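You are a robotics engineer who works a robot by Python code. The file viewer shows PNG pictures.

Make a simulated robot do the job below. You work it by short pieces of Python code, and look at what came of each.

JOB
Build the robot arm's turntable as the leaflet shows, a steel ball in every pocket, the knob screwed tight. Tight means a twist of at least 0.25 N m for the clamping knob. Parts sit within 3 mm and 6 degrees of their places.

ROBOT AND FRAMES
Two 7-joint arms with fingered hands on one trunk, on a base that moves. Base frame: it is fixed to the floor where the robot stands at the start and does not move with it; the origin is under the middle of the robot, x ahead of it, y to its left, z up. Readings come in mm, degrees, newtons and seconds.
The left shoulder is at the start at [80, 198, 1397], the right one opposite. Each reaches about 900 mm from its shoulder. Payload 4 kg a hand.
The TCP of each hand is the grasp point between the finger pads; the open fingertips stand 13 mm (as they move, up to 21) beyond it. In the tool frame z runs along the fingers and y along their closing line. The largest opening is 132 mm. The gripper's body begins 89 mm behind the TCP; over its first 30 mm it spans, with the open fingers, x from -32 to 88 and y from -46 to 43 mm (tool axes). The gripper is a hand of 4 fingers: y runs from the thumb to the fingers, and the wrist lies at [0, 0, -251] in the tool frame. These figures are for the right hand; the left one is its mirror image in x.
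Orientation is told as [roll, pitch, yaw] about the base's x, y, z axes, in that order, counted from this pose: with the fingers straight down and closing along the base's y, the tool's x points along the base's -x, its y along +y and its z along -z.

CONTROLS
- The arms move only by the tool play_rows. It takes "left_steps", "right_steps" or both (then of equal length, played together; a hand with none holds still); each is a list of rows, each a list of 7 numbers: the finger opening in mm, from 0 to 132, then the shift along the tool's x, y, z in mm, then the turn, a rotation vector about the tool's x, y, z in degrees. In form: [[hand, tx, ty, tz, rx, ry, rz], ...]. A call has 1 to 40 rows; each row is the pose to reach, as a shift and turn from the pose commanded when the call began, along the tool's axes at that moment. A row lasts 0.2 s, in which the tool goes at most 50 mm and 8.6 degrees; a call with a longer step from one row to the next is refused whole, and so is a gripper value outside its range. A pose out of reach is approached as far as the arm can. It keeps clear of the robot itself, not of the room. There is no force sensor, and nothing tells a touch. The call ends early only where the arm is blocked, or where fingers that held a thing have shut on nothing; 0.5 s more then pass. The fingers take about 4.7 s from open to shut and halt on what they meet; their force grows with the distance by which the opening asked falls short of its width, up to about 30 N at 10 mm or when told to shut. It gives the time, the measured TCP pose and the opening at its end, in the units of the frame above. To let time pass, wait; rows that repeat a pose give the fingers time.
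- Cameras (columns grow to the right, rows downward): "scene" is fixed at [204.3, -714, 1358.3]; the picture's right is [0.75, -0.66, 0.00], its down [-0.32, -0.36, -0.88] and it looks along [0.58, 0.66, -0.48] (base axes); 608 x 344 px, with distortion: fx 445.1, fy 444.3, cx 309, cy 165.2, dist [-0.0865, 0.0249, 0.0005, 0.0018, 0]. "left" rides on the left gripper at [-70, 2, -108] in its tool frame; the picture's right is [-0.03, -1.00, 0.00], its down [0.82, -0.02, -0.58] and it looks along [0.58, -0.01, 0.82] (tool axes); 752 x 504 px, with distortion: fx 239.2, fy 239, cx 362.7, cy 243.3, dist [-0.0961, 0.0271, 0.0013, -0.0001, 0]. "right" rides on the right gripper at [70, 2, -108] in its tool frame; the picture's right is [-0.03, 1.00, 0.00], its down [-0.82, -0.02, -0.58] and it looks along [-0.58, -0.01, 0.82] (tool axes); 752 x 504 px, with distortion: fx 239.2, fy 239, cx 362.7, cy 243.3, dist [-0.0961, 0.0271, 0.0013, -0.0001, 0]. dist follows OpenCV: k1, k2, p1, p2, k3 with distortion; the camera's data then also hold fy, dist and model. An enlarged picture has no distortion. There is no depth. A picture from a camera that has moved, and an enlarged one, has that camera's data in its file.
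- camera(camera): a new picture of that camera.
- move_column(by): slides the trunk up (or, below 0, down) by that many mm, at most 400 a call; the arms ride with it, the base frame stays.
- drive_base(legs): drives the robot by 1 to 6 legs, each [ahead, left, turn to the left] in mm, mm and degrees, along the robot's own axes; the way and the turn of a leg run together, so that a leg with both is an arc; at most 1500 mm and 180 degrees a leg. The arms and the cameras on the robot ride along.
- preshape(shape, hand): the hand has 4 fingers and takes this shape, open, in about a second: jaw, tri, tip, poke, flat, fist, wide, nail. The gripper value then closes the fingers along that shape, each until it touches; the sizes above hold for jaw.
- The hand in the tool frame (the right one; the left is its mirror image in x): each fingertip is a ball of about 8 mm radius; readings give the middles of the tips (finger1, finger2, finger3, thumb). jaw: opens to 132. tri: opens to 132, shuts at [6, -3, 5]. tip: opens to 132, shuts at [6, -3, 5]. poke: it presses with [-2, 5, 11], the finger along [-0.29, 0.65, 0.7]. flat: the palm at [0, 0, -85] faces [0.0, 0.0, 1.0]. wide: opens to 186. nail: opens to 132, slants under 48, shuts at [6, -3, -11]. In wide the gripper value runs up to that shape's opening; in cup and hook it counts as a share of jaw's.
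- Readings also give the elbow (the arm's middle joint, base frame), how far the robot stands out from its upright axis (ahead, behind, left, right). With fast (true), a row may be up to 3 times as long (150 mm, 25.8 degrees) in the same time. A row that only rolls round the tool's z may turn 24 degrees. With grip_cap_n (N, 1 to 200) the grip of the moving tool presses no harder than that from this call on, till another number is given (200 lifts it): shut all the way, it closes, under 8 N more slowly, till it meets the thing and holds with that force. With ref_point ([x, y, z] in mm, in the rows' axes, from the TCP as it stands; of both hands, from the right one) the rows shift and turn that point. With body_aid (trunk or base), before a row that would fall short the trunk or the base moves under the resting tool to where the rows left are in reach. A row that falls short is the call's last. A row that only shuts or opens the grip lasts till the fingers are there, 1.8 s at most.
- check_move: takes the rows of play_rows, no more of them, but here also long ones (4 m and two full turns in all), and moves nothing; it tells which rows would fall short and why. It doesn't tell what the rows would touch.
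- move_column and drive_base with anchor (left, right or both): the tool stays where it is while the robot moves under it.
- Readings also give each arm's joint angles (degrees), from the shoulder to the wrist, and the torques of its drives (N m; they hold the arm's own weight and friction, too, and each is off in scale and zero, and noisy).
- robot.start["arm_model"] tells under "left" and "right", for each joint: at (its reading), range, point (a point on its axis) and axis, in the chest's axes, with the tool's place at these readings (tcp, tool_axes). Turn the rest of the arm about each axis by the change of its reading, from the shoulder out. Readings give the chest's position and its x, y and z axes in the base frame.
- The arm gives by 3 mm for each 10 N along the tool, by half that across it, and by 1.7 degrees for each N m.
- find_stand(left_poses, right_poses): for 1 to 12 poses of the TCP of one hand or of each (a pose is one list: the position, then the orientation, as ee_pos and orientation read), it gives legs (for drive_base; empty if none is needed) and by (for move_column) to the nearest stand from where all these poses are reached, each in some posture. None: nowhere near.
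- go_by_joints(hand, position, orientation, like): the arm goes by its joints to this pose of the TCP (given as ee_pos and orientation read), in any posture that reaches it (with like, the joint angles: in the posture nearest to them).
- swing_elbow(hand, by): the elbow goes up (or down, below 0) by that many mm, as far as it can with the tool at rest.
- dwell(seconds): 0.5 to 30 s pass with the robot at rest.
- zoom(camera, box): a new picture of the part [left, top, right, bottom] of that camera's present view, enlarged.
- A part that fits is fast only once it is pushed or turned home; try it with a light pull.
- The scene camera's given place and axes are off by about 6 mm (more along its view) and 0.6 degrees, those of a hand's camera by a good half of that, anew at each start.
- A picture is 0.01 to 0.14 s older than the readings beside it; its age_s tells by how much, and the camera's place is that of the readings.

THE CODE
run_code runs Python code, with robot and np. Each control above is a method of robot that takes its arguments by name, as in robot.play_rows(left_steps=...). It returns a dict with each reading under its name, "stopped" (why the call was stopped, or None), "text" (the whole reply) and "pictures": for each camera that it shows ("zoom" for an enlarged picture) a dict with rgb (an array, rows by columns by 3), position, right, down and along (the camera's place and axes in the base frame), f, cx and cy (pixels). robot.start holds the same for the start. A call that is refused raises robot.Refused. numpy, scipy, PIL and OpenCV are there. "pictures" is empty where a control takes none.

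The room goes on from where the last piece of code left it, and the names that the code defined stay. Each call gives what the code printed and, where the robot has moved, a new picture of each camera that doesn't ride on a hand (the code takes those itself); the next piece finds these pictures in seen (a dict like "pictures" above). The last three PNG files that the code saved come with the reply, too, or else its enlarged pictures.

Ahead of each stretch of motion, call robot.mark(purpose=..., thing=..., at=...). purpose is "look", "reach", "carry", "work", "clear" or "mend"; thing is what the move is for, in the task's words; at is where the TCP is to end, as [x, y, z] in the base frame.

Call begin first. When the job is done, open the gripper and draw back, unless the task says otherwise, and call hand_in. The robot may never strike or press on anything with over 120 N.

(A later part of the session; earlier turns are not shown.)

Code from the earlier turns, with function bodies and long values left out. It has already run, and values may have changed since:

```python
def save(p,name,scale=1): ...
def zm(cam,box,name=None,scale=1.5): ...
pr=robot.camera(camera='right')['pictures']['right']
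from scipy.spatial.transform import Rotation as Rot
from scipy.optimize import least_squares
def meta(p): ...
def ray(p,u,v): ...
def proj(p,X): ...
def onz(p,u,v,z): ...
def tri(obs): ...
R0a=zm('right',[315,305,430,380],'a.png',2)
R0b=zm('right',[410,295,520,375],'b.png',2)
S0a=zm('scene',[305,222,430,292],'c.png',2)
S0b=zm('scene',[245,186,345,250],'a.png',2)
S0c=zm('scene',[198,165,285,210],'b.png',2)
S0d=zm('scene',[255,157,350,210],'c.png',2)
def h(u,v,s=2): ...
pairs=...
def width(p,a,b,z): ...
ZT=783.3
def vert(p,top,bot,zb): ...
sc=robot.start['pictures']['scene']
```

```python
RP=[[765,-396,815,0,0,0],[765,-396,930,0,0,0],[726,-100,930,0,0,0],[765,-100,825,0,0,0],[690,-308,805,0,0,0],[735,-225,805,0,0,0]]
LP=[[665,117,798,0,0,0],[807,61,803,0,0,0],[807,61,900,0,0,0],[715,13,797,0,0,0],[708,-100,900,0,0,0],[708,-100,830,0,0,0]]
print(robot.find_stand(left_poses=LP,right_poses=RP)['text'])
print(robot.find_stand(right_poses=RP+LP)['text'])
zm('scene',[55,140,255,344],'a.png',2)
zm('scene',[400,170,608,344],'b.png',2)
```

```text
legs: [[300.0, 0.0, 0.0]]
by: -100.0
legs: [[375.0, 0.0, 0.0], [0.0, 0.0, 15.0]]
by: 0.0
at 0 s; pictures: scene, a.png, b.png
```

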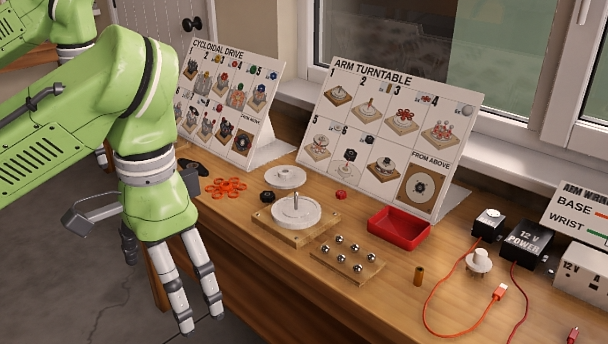

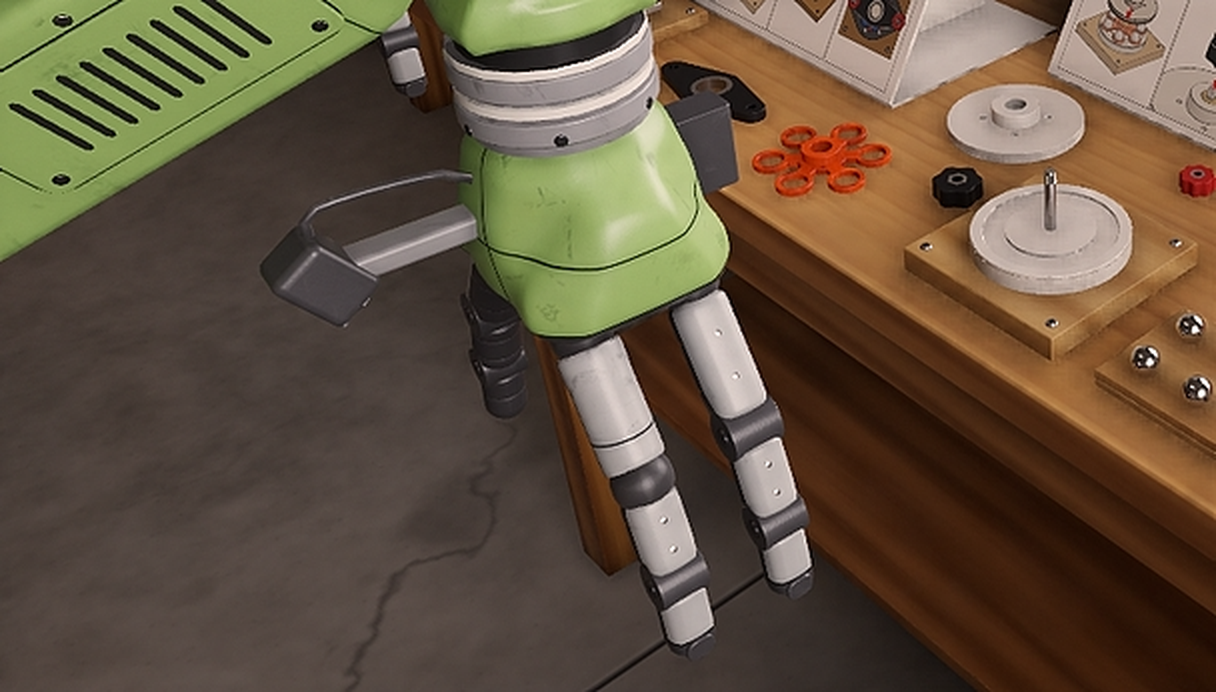

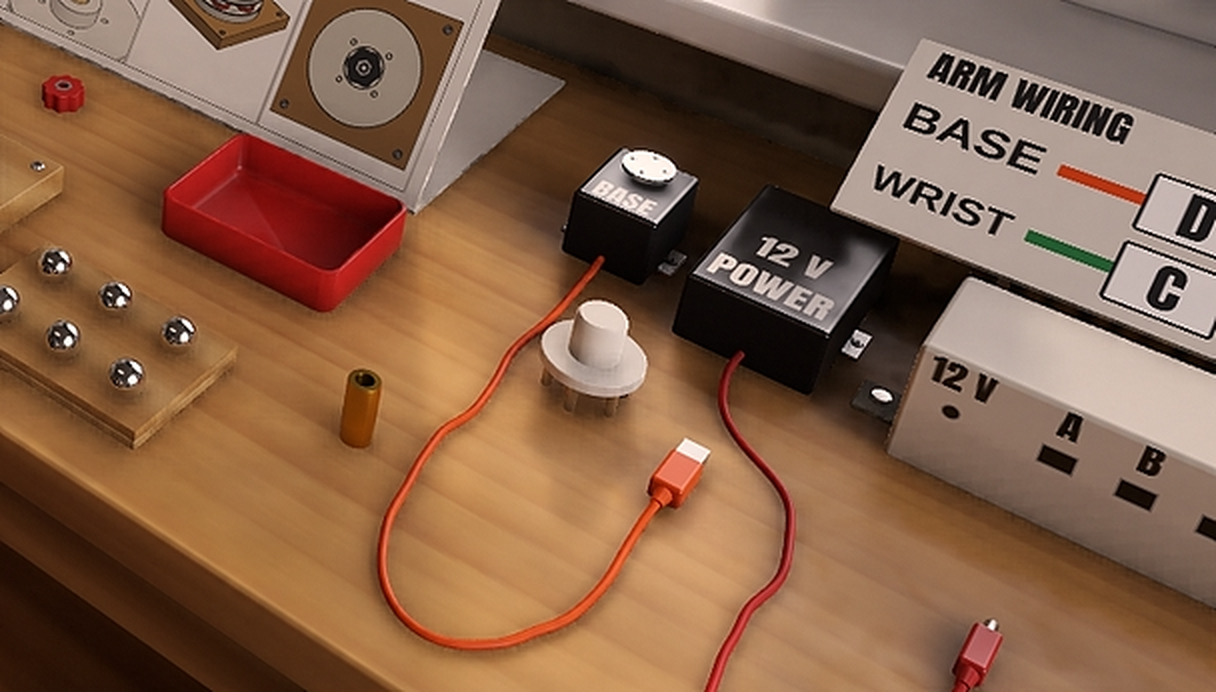

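```python
AM=robot.start['arm_model']
R0=np.diag([-1.,1,-1])
def Rof(o): return Rot.from_euler('xyz',o,degrees=True).as_matrix()@R0
def oof(R): return Rot.from_matrix(R@R0.T).as_euler('xyz',degrees=True)
def fk(hand,q,full=False):
    m=AM[hand]; R=np.eye(3); t=np.zeros(3); pts=[]
    for i in range(7):
        a=np.array(m['axis'][i]); a=a/np.linalg.norm(a); p=np.array(m['point'][i]); pts.append(R@p+t)
        Ri=Rot.from_rotvec(a*np.radians(q[i]-m['at'][i])).as_matrix()
        t=R@(p-Ri@p)+t; R=R@Ri
    out=(R@np.array(m['tcp'])+t, R@np.array(m['tool_axes']).T)
    return out+(pts,) if full else out
def ik(hand,P,o,chest,q0=None):
    m=AM[hand]; rg=np.array(m['range']); q0=np.array(m['at'] if q0 is None else q0); Rt=Rof(o)
    def f(q):
        p,R=fk(hand,q)
        return np.r_[p+chest-P, np.degrees(Rot.from_matrix(R@Rt.T).as_rotvec())*3,(q-q0)[:6]*0.01]
    s=least_squares(f,q0,bounds=(rg[:,0],rg[:,1])); return s.x,np.linalg.norm(s.fun[:6])
for chest in ([280,0,1396],[280,0,1300],[240,0,1300]):
    print(chest)
    for P in RP: q,e=ik('right',np.array(P[:3]),P[3:],np.array(chest)); print(' R',P[:3],q.round(0),round(e,1),(fk('right',q,1)[2][3]+chest).round(0))
    for P in LP: q,e=ik('left',np.array(P[:3]),P[3:],np.array(chest)); print(' L',P[:3],q.round(0),round(e,1),(fk('left',q,1)[2][3]+chest).round(0))
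print('base front',onz(pr,660/1.5,105/1.5,150),onz(pr,660/1.5,105/1.5,250))
```

```text
[280, 0, 1396]
 R [765, -396, 815] [ 26.   7.  28.  52. 146. 106.  30.] 0.0 [ 492. -262. 1114.]
 R [765, -396, 930] [ 26.   2.  42.  62. 130. 134.  14.] 0.0 [ 493. -263. 1133.]
 R [726, -100, 930] [-15. -15.  50.  75. 126. 140.  51.] 0.0 [ 436. -177. 1116.]
 R [765, -100, 825] [-13.  -2.  34.  60. 144. 112.  67.] 0.0 [ 467. -171. 1104.]
 R [690, -308, 805] [ 19. -17.  38.  69. 145. 110.  36.] 0.0 [ 401. -211. 1091.]
 R [735, -225, 805] [  4. -11.  36.  65. 145. 109.  51.] 0.0 [ 431. -202. 1094.]
 L [665, 117, 798] [ -15.  -28.   49.   66.  147.  105. -108.] 0.0 [ 373.  194. 1104.]
 L [807, 61, 803] [ -17.   11.   31.   41.  150.   99. -103.] 0.0 [ 522.  148. 1130.]
 L [807, 61, 900] [ -17.    4.   45.   49.  138.  121. -115.] 0.0 [ 513.  151. 1145.]
 L [715, 13, 797] [-27.  -8.  41.  52. 148. 103. -95.] 0.0 [ 448.  152. 1110.]
 L [708, -100, 900] [-40.   1.  46.  51. 138. 122. -92.] 0.0 [ 474.   99. 1142.]
 L [708, -100, 830] [-40.   5.  37.  45. 146. 106. -83.] 0.0 [ 477.   97. 1129.]
[280, 0, 1300]
 R [765, -396, 815] [ 26.   3.  40.  61. 133. 129.  17.] 0.0 [ 491. -262. 1032.]
 R [765, -396, 930] [ 26.   1.  57.  59. 109. 160.  -7.] 0.0 [ 506. -269. 1075.]
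 R [726, -100, 930] [-15. -21.  74.  66. 106. 164.  31.] 0.0 [ 449. -173. 1069.]
 R [765, -100, 825] [-13.  -6.  45.  68. 130. 135.  53.] 0.0 [ 470. -170. 1025.]
 R [690, -308, 805] [ 19. -22.  48.  79. 131. 133.  22.] 0.0 [ 402. -212. 1010.]
 R [735, -225, 805] [  4. -15.  46.  74. 131. 132.  37.] 0.0 [ 432. -202. 1013.]
 L [665, 117, 798] [ -15.  -34.   59.   76.  135.  127. -120.] 0.0 [ 369.  195. 1024.]
 L [807, 61, 803] [ -17.    4.   45.   49.  139.  121. -114.] 0.0 [ 513.  151. 1049.]
 L [807, 61, 900] [ -17.    3.   56.   52.  123.  144. -130.] 0.0 [ 522.  148. 1077.]
 L [715, 13, 797] [ -27.  -14.   53.   61.  136.  125. -106.] 0.0 [ 443.  154. 1030.]
 L [708, -100, 900] [ -40.    0.   58.   53.  122.  145. -107.] 0.0 [ 482.   93. 1074.]
 L [708, -100, 830] [-40.   1.  49.  52. 134. 128. -95.] 0.0 [ 475.   99. 1052.]
[240, 0, 1300]
 R [765, -396, 815] [ 24.  12.  34.  54. 136. 125.  22.] 0.0 [ 485. -271. 1046.]
 R [765, -396, 930] [ 24.  12.  48.  55. 114. 155.   0.] 0.0 [ 499. -277. 1083.]
 R [726, -100, 930] [-13.  -9.  66.  62. 107. 163.  30.] 0.0 [ 447. -166. 1071.]
 R [765, -100, 825] [-12.   3.  40.  61. 132. 132.  54.] 0.0 [ 467. -165. 1036.]
 R [690, -308, 805] [ 17. -13.  46.  72. 132. 132.  25.] 0.0 [ 398. -221. 1015.]
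 R [735, -225, 805] [  4.  -6.  43.  67. 133. 130.  39.] 0.0 [ 431. -205. 1020.]
 L [665, 117, 798] [ -13.  -25.   57.   69.  135.  126. -122.] 0.0 [ 367.  187. 1025.]
 L [807, 61, 803] [ -16.   16.   37.   42.  141.  116. -113.] 0.0 [ 511.  144. 1065.]
 L [807, 61, 900] [ -16.   14.   48.   46.  127.  138. -127.] 0.0 [ 517.  142. 1091.]
 L [715, 13, 797] [ -25.   -4.   49.   54.  138.  122. -107.] 0.0 [ 437.  143. 1038.]
 L [708, -100, 900] [ -37.    9.   52.   49.  125.  141. -107.] 0.0 [ 470.   82. 1084.]
 L [708, -100, 830] [-37.   9.  44.  47. 136. 125. -96.] 0.0 [ 464.   86. 1063.]
base front [232.31 -56.27 150.  ] [235.63 -83.55 250.  ]
at 0 s; pictures: none, as the robot has not moved
```

```python
ST={'r':robot.start}
def upd(r,hand=None,quiet=False):
    ST['r']=r
    if not quiet:
        print('stopped',r['stopped'],'clock',r['clock'])
        for hd in ([hand] if hand else ['left','right']):
            print(hd,r[hd+'_ee_pos'],r[hd+'_orientation'],'grip',r[hd+'_grip_width'],r[hd+'_shape'],'\n tips',r[hd+'_fingertips'],'\n q',r[hd+'_joint angles'],'\n tau',r[hd+'_joint torques'])
    return r
robot.mark(purpose='reach',thing='sleeve',at=[604,-315,986])
r=upd(robot.drive_base(legs=[[270,0,0]])); print(r['text'])
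L1=robot.camera(camera='left')['pictures']['left']; save(L1,'a.png',1.5)
R1=robot.camera(camera='right')['pictures']['right']; save(R1,'b.png',1.5)
```

```text
stopped None clock 2.7
left [656.4, 60.8, 1014.6] [0.0, 0.2, -0.1] grip 132.0 jaw 
 tips [[-18.2, 73.5, 5.0], [17.7, 73.9, 4.8], [18.7, -73.7, 5.1], [-18.3, -73.4, 4.9]] 
 q [-24.1, -36.1, 79.5, 73.0, 111.2, 158.0, -134.7] 
 tau [0.74, 5.21, 7.27, 8.05, -0.11, 0.09, 0.07]
right [608.3, -315.4, 985.3] [0.0, 0.2, -0.2] grip 132.0 jaw 
 tips [[18.3, 73.8, 4.6], [-17.5, 74.5, 4.4], [-17.8, -74.6, 4.8], [18.3, -73.4, 5.3]] 
 q [24.8, -42.1, 66.8, 91.8, 111.0, 158.3, -3.8] 
 tau [0.73, 3.81, 9.68, 5.85, -0.11, 0.0, -0.07]
clock: 2.7
left_ee_pos: [656.4, 60.8, 1014.6]
left_orientation: [0.0, 0.2, -0.1]
left_grip_width: 132.0
left_shape: jaw
left_fingertips: [[-18.2, 73.5, 5.0], [17.7, 73.9, 4.8], [18.7, -73.7, 5.1], [-18.3, -73.4, 4.9]]
left_joint angles: [-24.1, -36.1, 79.5, 73.0, 111.2, 158.0, -134.7]
left_joint torques: [0.74, 5.21, 7.27, 8.05, -0.11, 0.09, 0.07]
left_elbow: [389.8, 180.6, 1166.7]
right_ee_pos: [608.3, -315.4, 985.3]
right_orientation: [0.0, 0.2, -0.2]
right_grip_width: 132.0
right_shape: jaw
right_fingertips: [[18.3, 73.8, 4.6], [-17.5, 74.5, 4.4], [-17.8, -74.6, 4.8], [18.3, -73.4, 5.3]]
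right_joint angles: [24.8, -42.1, 66.8, 91.8, 111.0, 158.3, -3.8]
right_joint torques: [0.73, 3.81, 9.68, 5.85, -0.11, 0.0, -0.07]
right_elbow: [344.0, -193.1, 1135.1]
trunk travel left (down, up): [-806.0, 34.0]
robot x, y, heading: [271.8, -1.4, -0.0]
stands out: [480.0, 275.0, 312.0, 398.0]
chest position: [275.6, -0.5, 1397.9]
chest axes: [[1.0, -0.0014, -0.0026], [0.0014, 1.0, 0.0005], [0.0026, -0.0005, 1.0]]
at 3 s; pictures: scene, a.png, b.png
```

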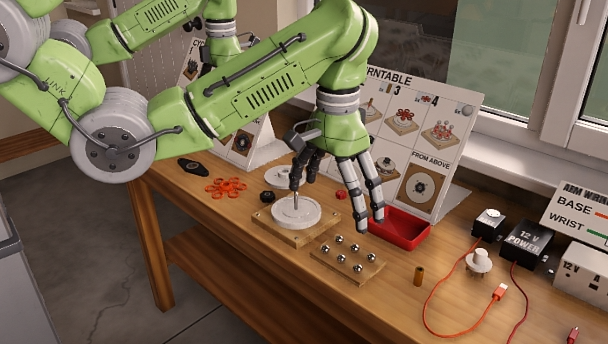

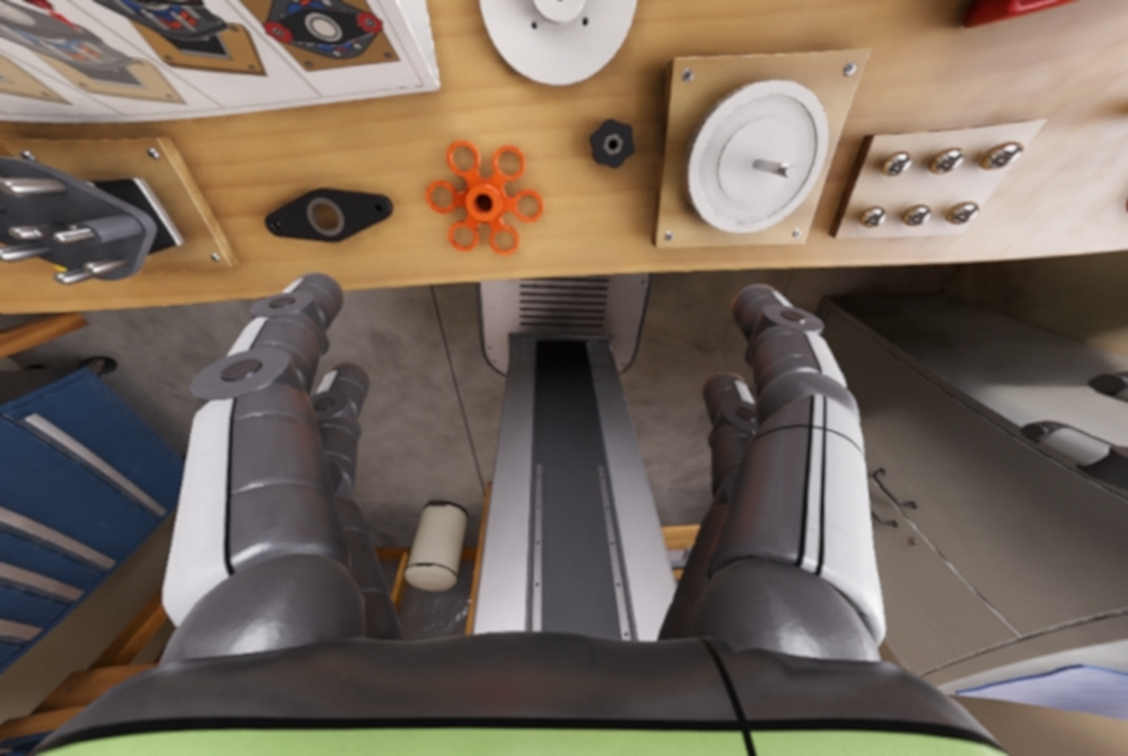

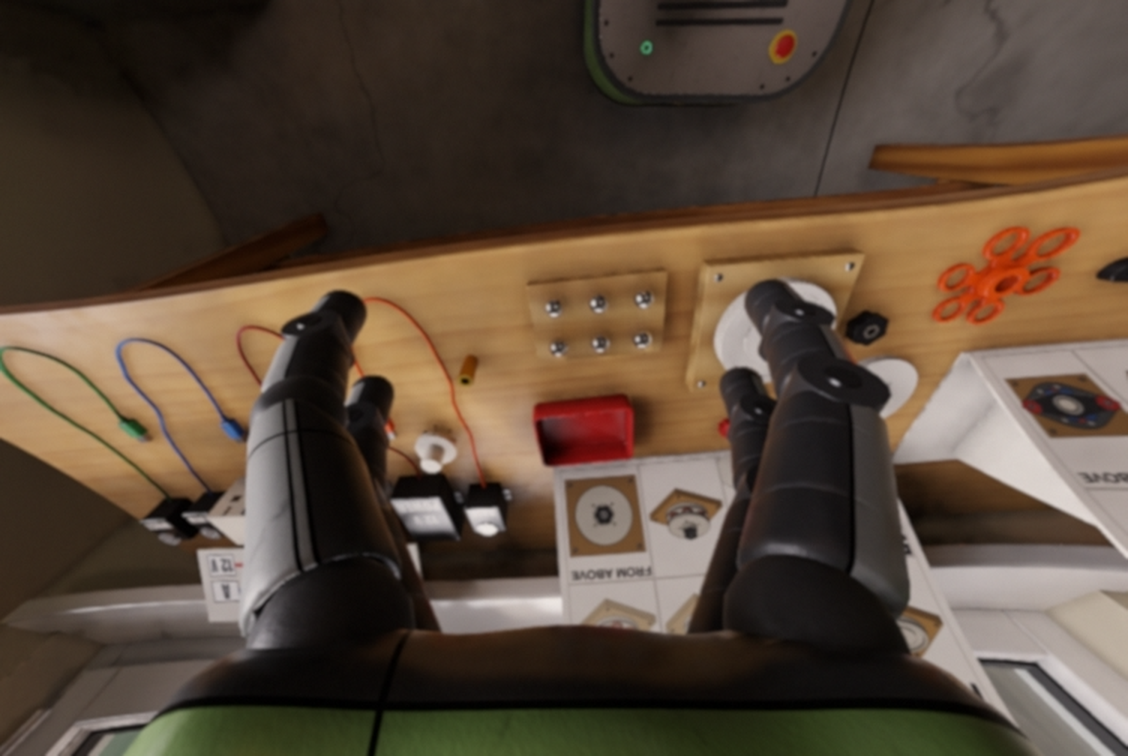

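```python
def zmh(cam,box,name=None,scale=2):
    r=robot.zoom(camera=cam,box=[int(round(b)) for b in box]); z=r['pictures']['zoom']
    if cam!='scene':
        z['tcp']=np.array(ST['r'][cam+'_ee_pos']); z['ori']=np.array(ST['r'][cam+'_orientation'])
    z['cam']=cam
    if name: save(z,name,scale)
    return z
R1a=zmh('right',[295,172,450,265],'a.png')
L1a=zmh('left',[425,25,590,170],'b.png')
L1b=zmh('left',[275,70,435,175],'c.png')
L1c=zmh('left',[550,70,705,165])
L1d=zmh('left',[310,0,435,80])
R1b=zmh('right',[455,160,600,265])
R1c=zmh('right',[610,140,730,220])
```

```text
at 3 s; pictures: a.png, b.png, c.png
```

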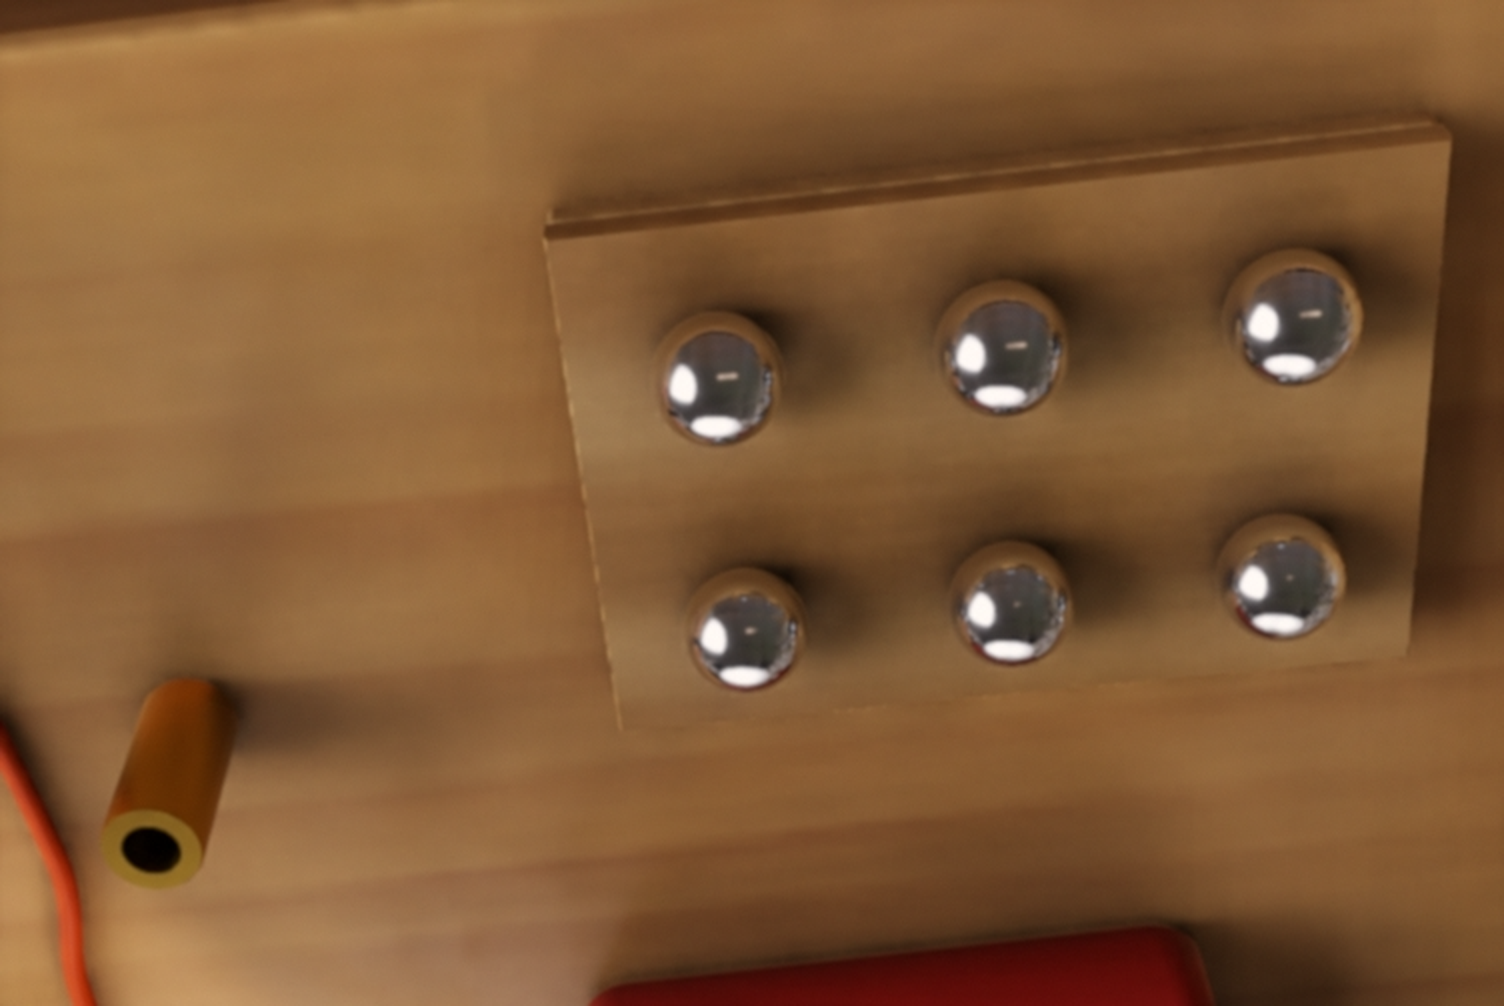

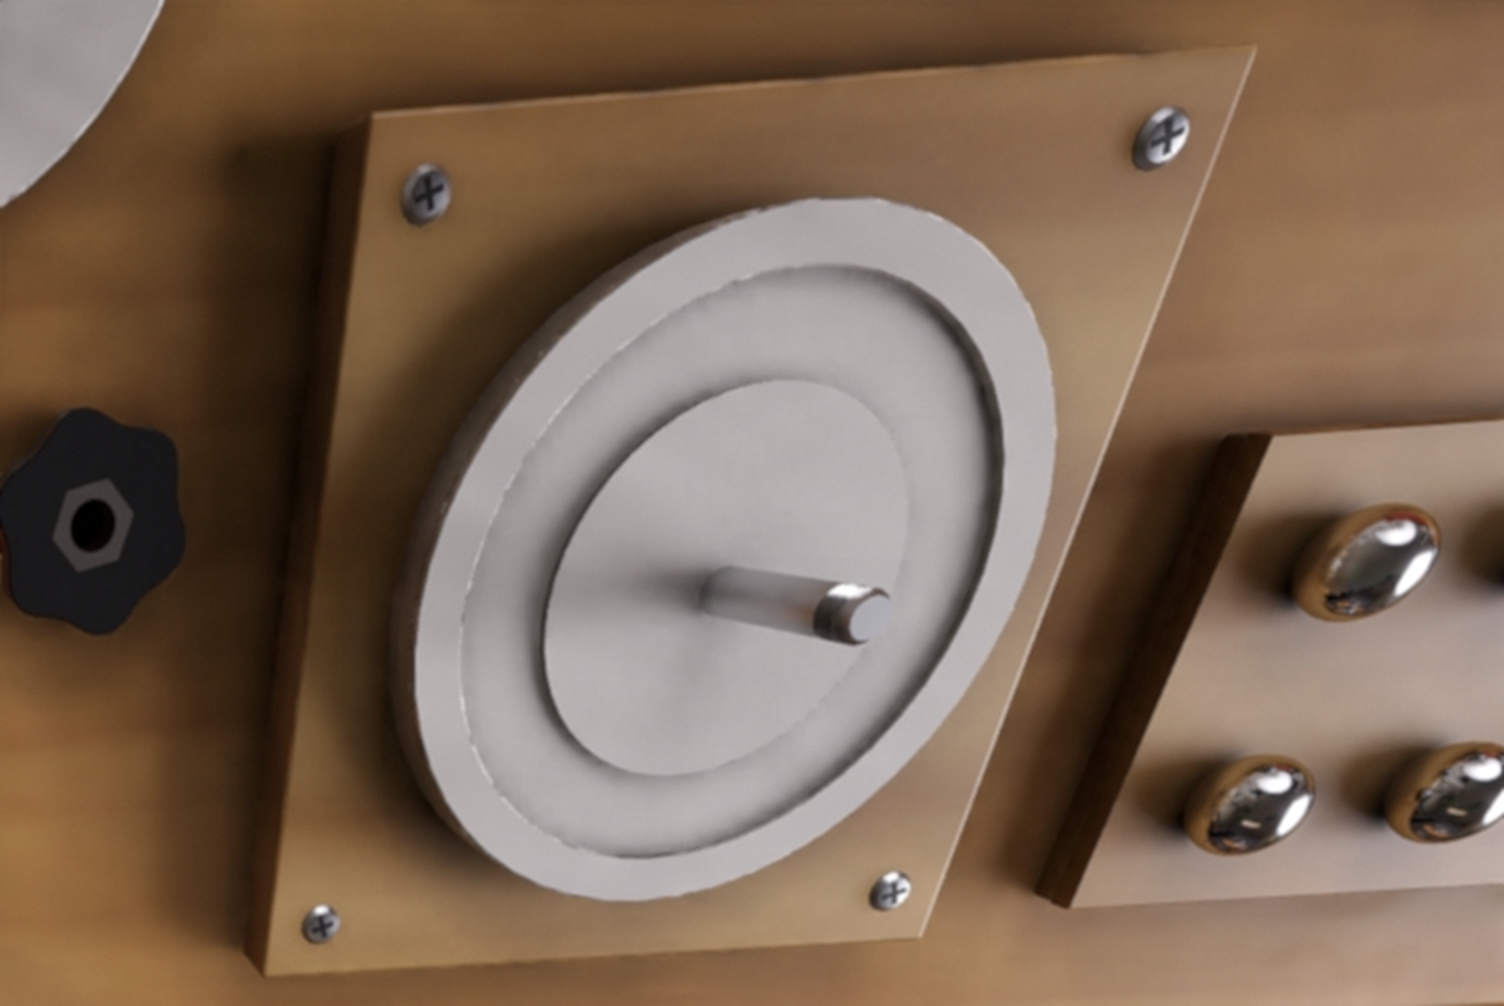

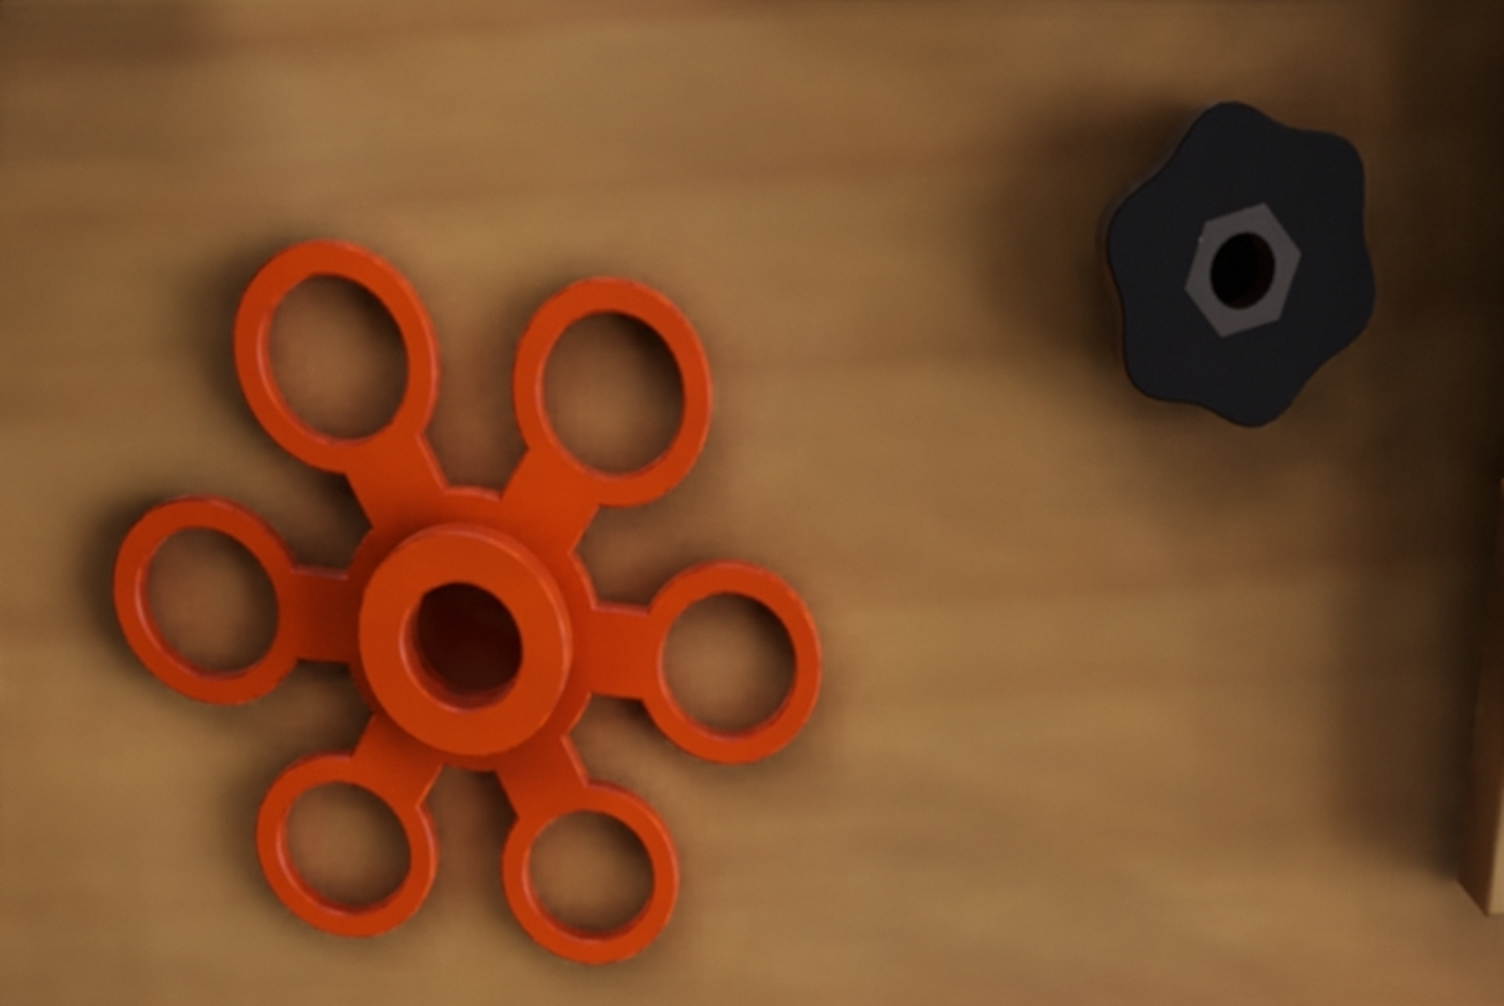

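```python
save(L1c,'a.png',2);save(L1d,'b.png',2);save(R1b,'c.png',2)
```

```text
at 3 s; pictures: a.png, b.png, c.png
```

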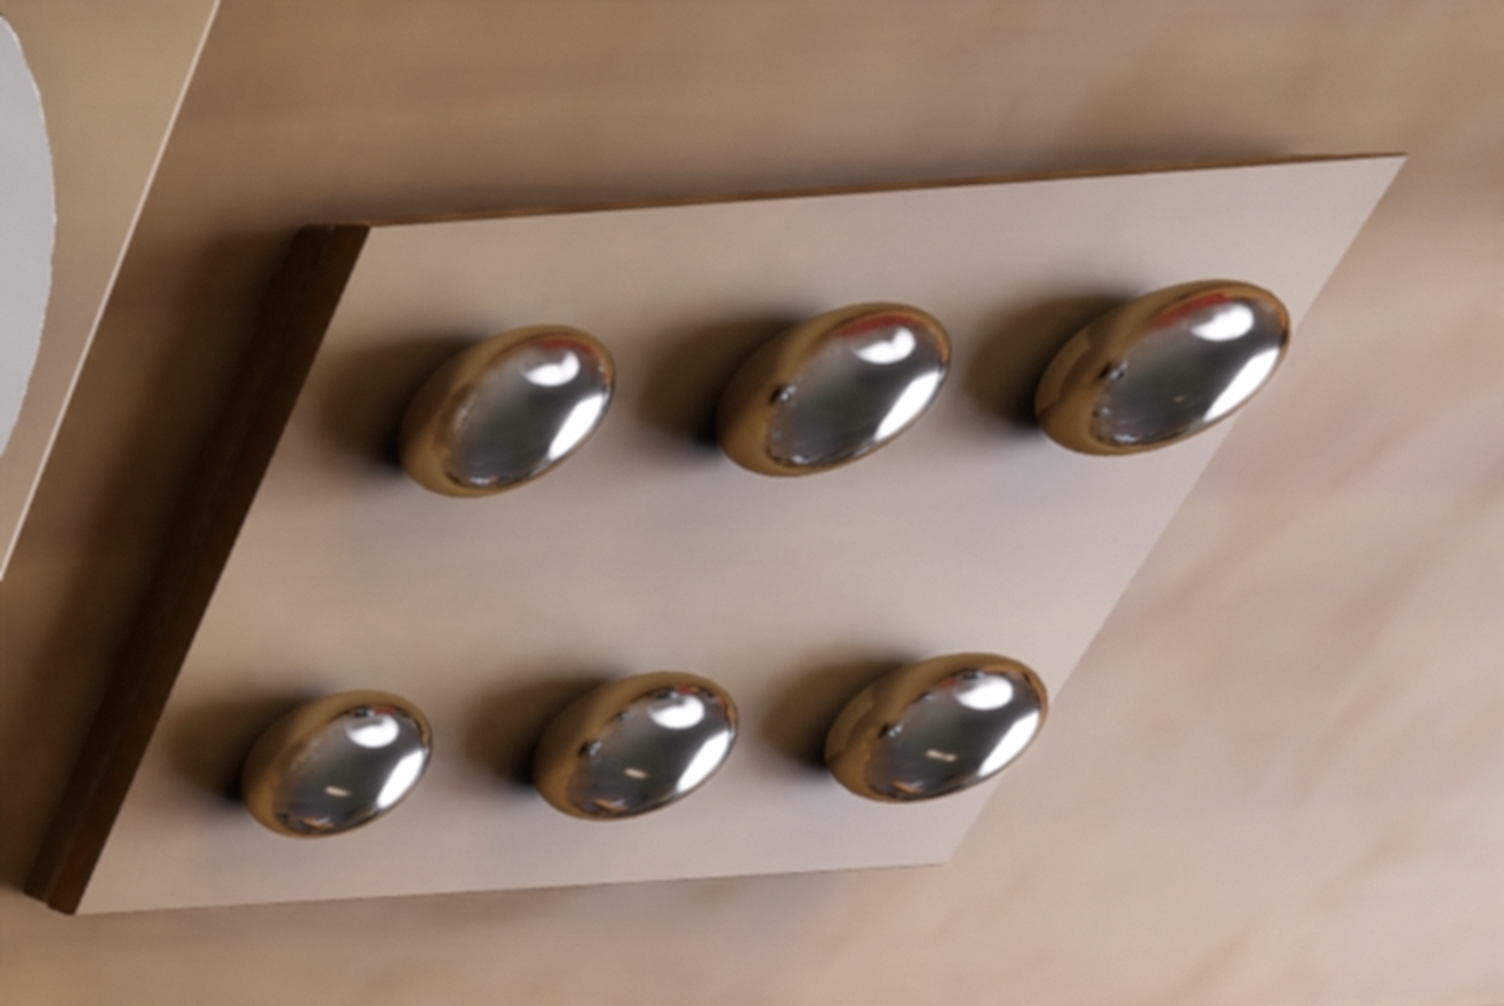

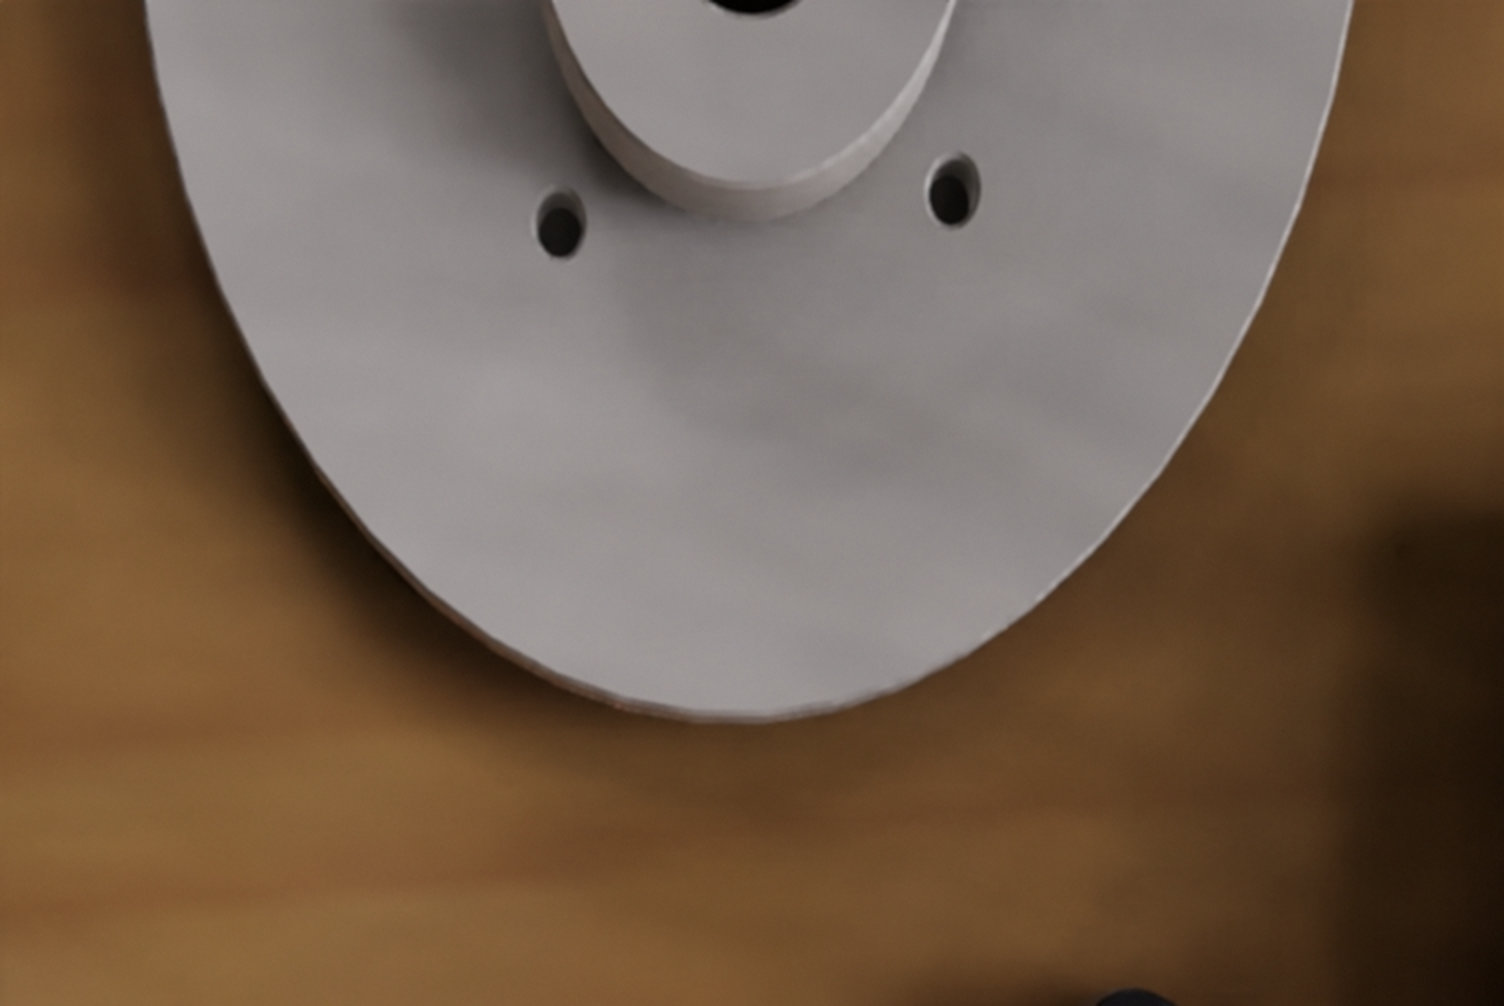

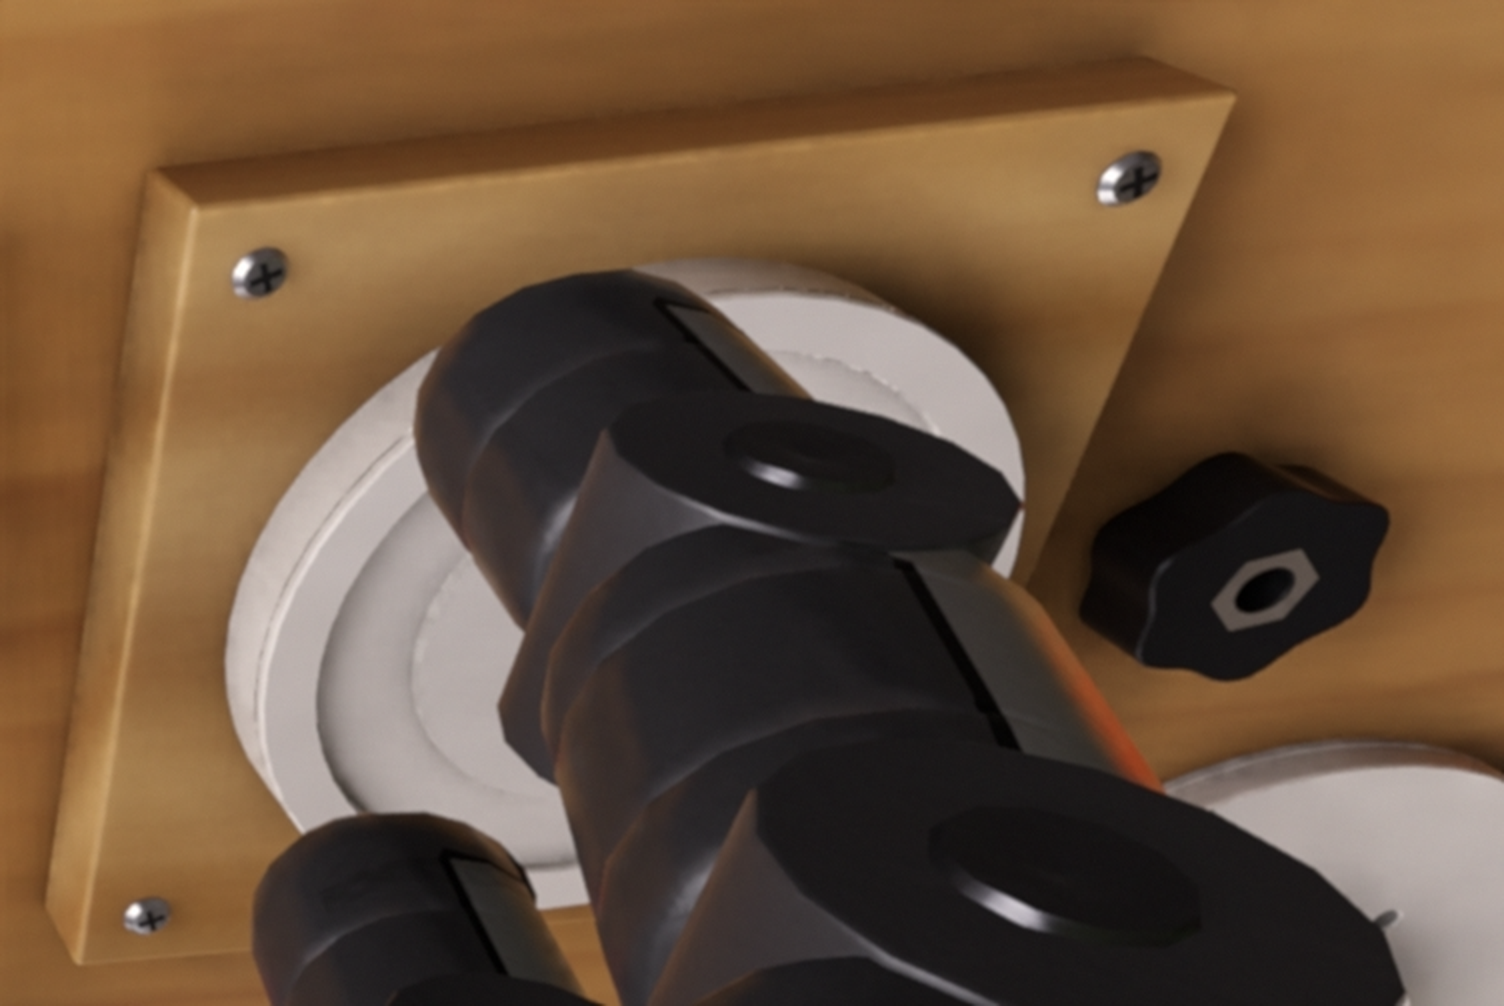

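```python
for z in (S0a,S0b,S0c,S0d): z['cam']='scene'
for z in (R0a,R0b): z['cam']='right'
OBS=[]
def add(p,station,s=2,**kw):
    for k,(u,v) in kw.items(): OBS.append((p,station,k,h(u,v,s)))
add(S0a,'S',bnr=(509,457),bnm=(346,361),bnl=(194,270),bfr=(640,351),bfm=(479,259),bfl=(328,174),slv=(1114,463),rk_nr=(531,596),rk_nl=(45,299),rk_fl=(309,110),rk_fr=(789,378))
add(S0b,'S',s_nr=(622,555),s_fr=(1031,291),s_nl=(209,303),c_nr=(622,615),cb_nr=(621,686),c_fr=(1103,298),c_nl=(135,315),red=(1104,67),pin=(617,57),knob=(312,85))
add(S0c,'S',cage=(390,297),knob=(970,433),g0=(296,247),g1=(508,235),g2=(615,325),g3=(498,431),g4=(275,445),g5=(172,351))
add(S0d,'S',ph0=(259,241),ph1=(386,305),pin=(522,447),knob=(159,480),red=(1101,460))
add(R0a,'R0',bnr=(726,294),bnm=(979,277),bnl=(1235,260),bfr=(750,448),bfm=(991,432),bfl=(1235,416),slv=(208,640),rk_nr=(574,186),rk_nl=(1369,131),rk_fr=(636,491),rk_fl=(1357,442))
add(R0b,'R0',s_nr=(472,279),s_fr=(422,665),c_nr=(412,236),cb_nr=(388,153),c_fr=(362,688),red=(626,834))
add(R1a,'R1',bnr=(718,378),bnm=(1002,348),bnl=(1293,317),bfr=(745,629),bfm=(1011,603),bfl=(1282,577),slv=(151,850),rk_nr=(545,239),rk_nl=(1451,139),rk_fr=(620,730),rk_fl=(1408,656))
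add(R1b,'R1',s_nr=(265,277),s_nl=(1138,181),s_fr=(151,920),c_nr=(195,210),cb_nr=(152,168),c_nl=(1236,95),c_fr=(79,964),knob=(1266,590))
add(L1a,'L1',s_fl=(429,191),s_fr=(1167,135),s_nr=(893,890),s_nl=(322,924),c_fl=(372,113),c_fr=(1255,46),c_nr=(921,937),c_nl=(266,976),pin=(871,619),knob=(93,525))
add(L1b,'L1',knob=(1243,270),cage=(463,646),g0=(205,602),g1=(332,358),g2=(612,393),g3=(730,666),g4=(591,874),g5=(343,847))
add(L1c,'L1',bfl=(508,411),bfm=(834,390),bfr=(1162,368),bnl=(337,764),bnm=(637,746),bnr=(937,728),rk_fl=(371,227),rk_fr=(1407,154),rk_nl=(75,914),rk_nr=(943,862))
add(L1d,'L1',ph0=(559,222),ph1=(953,190))
def corr(p,d,e=None):
    q=dict(p); M=np.array([p['right'],p['down'],p['along']]).T
    U,_,Vt=np.linalg.svd(M); M=U@Vt
    pos=np.array(p['position'])+M@d[:3]; M=M@Rot.from_rotvec(np.radians(d[3:])).as_matrix()
    if e is not None: pos=pos+e[:3]; M=Rot.from_rotvec(np.radians(e[3:])).as_matrix()@M
    q['position']=pos; q['right'],q['down'],q['along']=M.T; return q
CAL={c:np.zeros(6) for c in ('scene','left','right')}; PT={}; SE={}
def bundle(verbose=True,sp=0.5,sr=0.07):
    names=sorted({o[2] for o in OBS if len({x[1] for x in OBS if x[2]==o[2]})>1}); obs=[o for o in OBS if o[2] in names]
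    sts=sorted({o[1] for o in obs if o[1]!='S'}); cams=['scene','left','right']
    x0=np.r_[np.concatenate([CAL[c] for c in cams]),np.concatenate([SE.get(s,np.zeros(6)) for s in sts]),np.concatenate([PT[n] if n in PT else tri([(o[0],*o[3]) for o in obs if o[2]==n])[0] for n in names])]
    groups={}
    for o in obs: groups.setdefault(id(o[0]),[]).append(o)
    ns=len(sts)
    def un(x): return {c:x[6*i:6*i+6] for i,c in enumerate(cams)},{s:x[18+6*i:24+6*i] for i,s in enumerate(sts)},{n:x[18+6*ns+3*i:21+6*ns+3*i] for i,n in enumerate(names)}
    def f(x,show=False):
        C,E,P=un(x); res=[]
        for g in groups.values():
            p=g[0][0]; q=corr(p,C[p['cam']],E.get(g[0][1])); X=np.array([P[o[2]] for o in g])
            e=(np.atleast_2d(proj(q,X))-np.array([o[3] for o in g]))*((X-q['position'])@q['along'])[:,None]/p['f']
            if show:
                for o,ee in zip(g,e):
                    if np.abs(ee).max()>0.5: print('  res',o[1],o[2],ee)
            res.append(e.ravel()/0.2)
        for c in cams: res.append(C[c]/(np.array([4,4,6,.4,.4,.4]) if c=='scene' else np.array([2,2,3,.25,.25,.25])))
        for s in sts: res.append(E[s]/np.array([sp]*3+[sr]*3)/(3 if s=='R0' else 1))
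        for grp in (['s_nr','s_fr','s_nl','s_fl'],['bnr','bnm','bnl','bfr','bfm','bfl']):
            zz=np.array([P[n][2] for n in grp]); res.append((zz-zz.mean())/0.15)
        return np.concatenate(res)
    s=least_squares(f,x0,loss='soft_l1',f_scale=2); C,E,P=un(s.x); CAL.update(C); SE.update(E); PT.update(P)
    if verbose:
        f(s.x,True)
        for d in (C,E,P):
            for k,v in d.items(): print(k,v)
bundle()
```

```text
Traceback (most recent call last):
  File "code13", line 53, in <module>
    bundle()
    ~~~~~~^^
  File "code13", line 48, in bundle
    s=least_squares(f,x0,loss='soft_l1',f_scale=2); C,E,P=un(s.x); CAL.update(C); SE.update(E); PT.update(P)
  File "code13", line 46, in f
    zz=np.array([P[n][2] for n in grp]); res.append((zz-zz.mean())/0.15)
                 ~^^^
KeyError: 's_fl'
at 3 s; pictures: none, as the robot has not moved
```

```python
def bundle(verbose=True,sp=0.5,sr=0.07):
    names=sorted({o[2] for o in OBS if len({x[1] for x in OBS if x[2]==o[2]})>1}); obs=[o for o in OBS if o[2] in names]
    sts=sorted({o[1] for o in obs if o[1]!='S'}); cams=['scene','left','right']
    x0=np.r_[np.concatenate([CAL[c] for c in cams]),np.concatenate([SE.get(s,np.zeros(6)) for s in sts]),np.concatenate([PT[n] if n in PT else tri([(o[0],*o[3]) for o in obs if o[2]==n])[0] for n in names])]
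    groups={}
    for o in obs: groups.setdefault(id(o[0]),[]).append(o)
    ns=len(sts)
    def un(x): return {c:x[6*i:6*i+6] for i,c in enumerate(cams)},{s:x[18+6*i:24+6*i] for i,s in enumerate(sts)},{n:x[18+6*ns+3*i:21+6*ns+3*i] for i,n in enumerate(names)}
    def f(x,show=False):
        C,E,P=un(x); res=[]
        for g in groups.values():
            p=g[0][0]; q=corr(p,C[p['cam']],E.get(g[0][1])); X=np.array([P[o[2]] for o in g])
            e=(np.atleast_2d(proj(q,X))-np.array([o[3] for o in g]))*((X-q['position'])@q['along'])[:,None]/p['f']
            if show:
                for o,ee in zip(g,e):
                    if np.abs(ee).max()>0.5: print('  res',o[1],o[2],ee)
            res.append(e.ravel()/0.2)
        for c in cams: res.append(C[c]/(np.array([4,4,6,.4,.4,.4]) if c=='scene' else np.array([2,2,3,.25,.25,.25])))
        for s in sts: res.append(E[s]/np.array([sp]*3+[sr]*3)/(3 if s=='R0' else 1))
        for grp in (['s_nr','s_fr','s_nl','s_fl'],['bnr','bnm','bnl','bfr','bfm','bfl']):
            zz=np.array([P[n][2] for n in grp if n in P]); res.append((zz-zz.mean())/0.15)
        return np.concatenate(res)
    s=least_squares(f,x0,loss='soft_l1',f_scale=2); C,E,P=un(s.x); CAL.update(C); SE.update(E); PT.update(P)
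    if verbose:
        f(s.x,True)
        for d in (C,E,P):
            for k,v in d.items(): print(k,v)
bundle()
```

```text
scene [-2.34 -3.31 -1.76 -0.15  0.13  0.04]
left [ 0.58 -0.12 -0.06 -0.08  0.01 -0.19]
right [ 0.05 -0.28  1.58  0.02 -0.12  0.04]
L1 [ 0.01 -0.04 -0.    0.01  0.01  0.01]
R0 [ 0.36 -0.95  0.41  0.01 -0.03  0.04]
R1 [-0.03  0.1  -0.09 -0.01  0.   -0.01]
bfl [ 712.35 -227.16  804.9 ]
bfm [ 715.75 -266.75  804.95]
bfr [ 719.23 -306.35  804.88]
bnl [ 670.75 -230.92  804.88]
bnm [ 674.2  -270.54  804.94]
bnr [ 677.72 -310.03  804.93]
c_fr [ 780.26 -165.34  803.73]
c_nl [630.73 -40.45 803.76]
c_nr [ 642.96 -177.89  803.8 ]
cage [662.87 112.82 799.52]
cb_nr [ 642.68 -177.59  786.93]
g0 [666.15 150.97 791.35]
g1 [697.18 129.29 791.28]
g2 [694.25  91.14 790.98]
g3 [659.68  74.96 791.18]
g4 [628.84  96.6  791.04]
g5 [631.61 134.99 790.87]
knob [711.25   8.3  800.71]
ph0 [783.78  71.99 795.36]
ph1 [786.93  36.19 795.35]
pin [ 705.59 -102.9   862.8 ]
red [847.9  -98.62 798.38]
rk_fl [ 730.8  -203.67  798.18]
rk_fr [ 741.61 -325.85  798.06]
rk_nl [ 648.41 -211.3   798.01]
rk_nr [ 659.23 -333.21  797.97]
s_fr [ 769.24 -155.99  805.63]
s_nl [642.3  -49.32 805.61]
s_nr [ 652.56 -166.44  805.49]
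slv [ 745.08 -396.78  821.99]
at 3 s; pictures: none, as the robot has not moved
```

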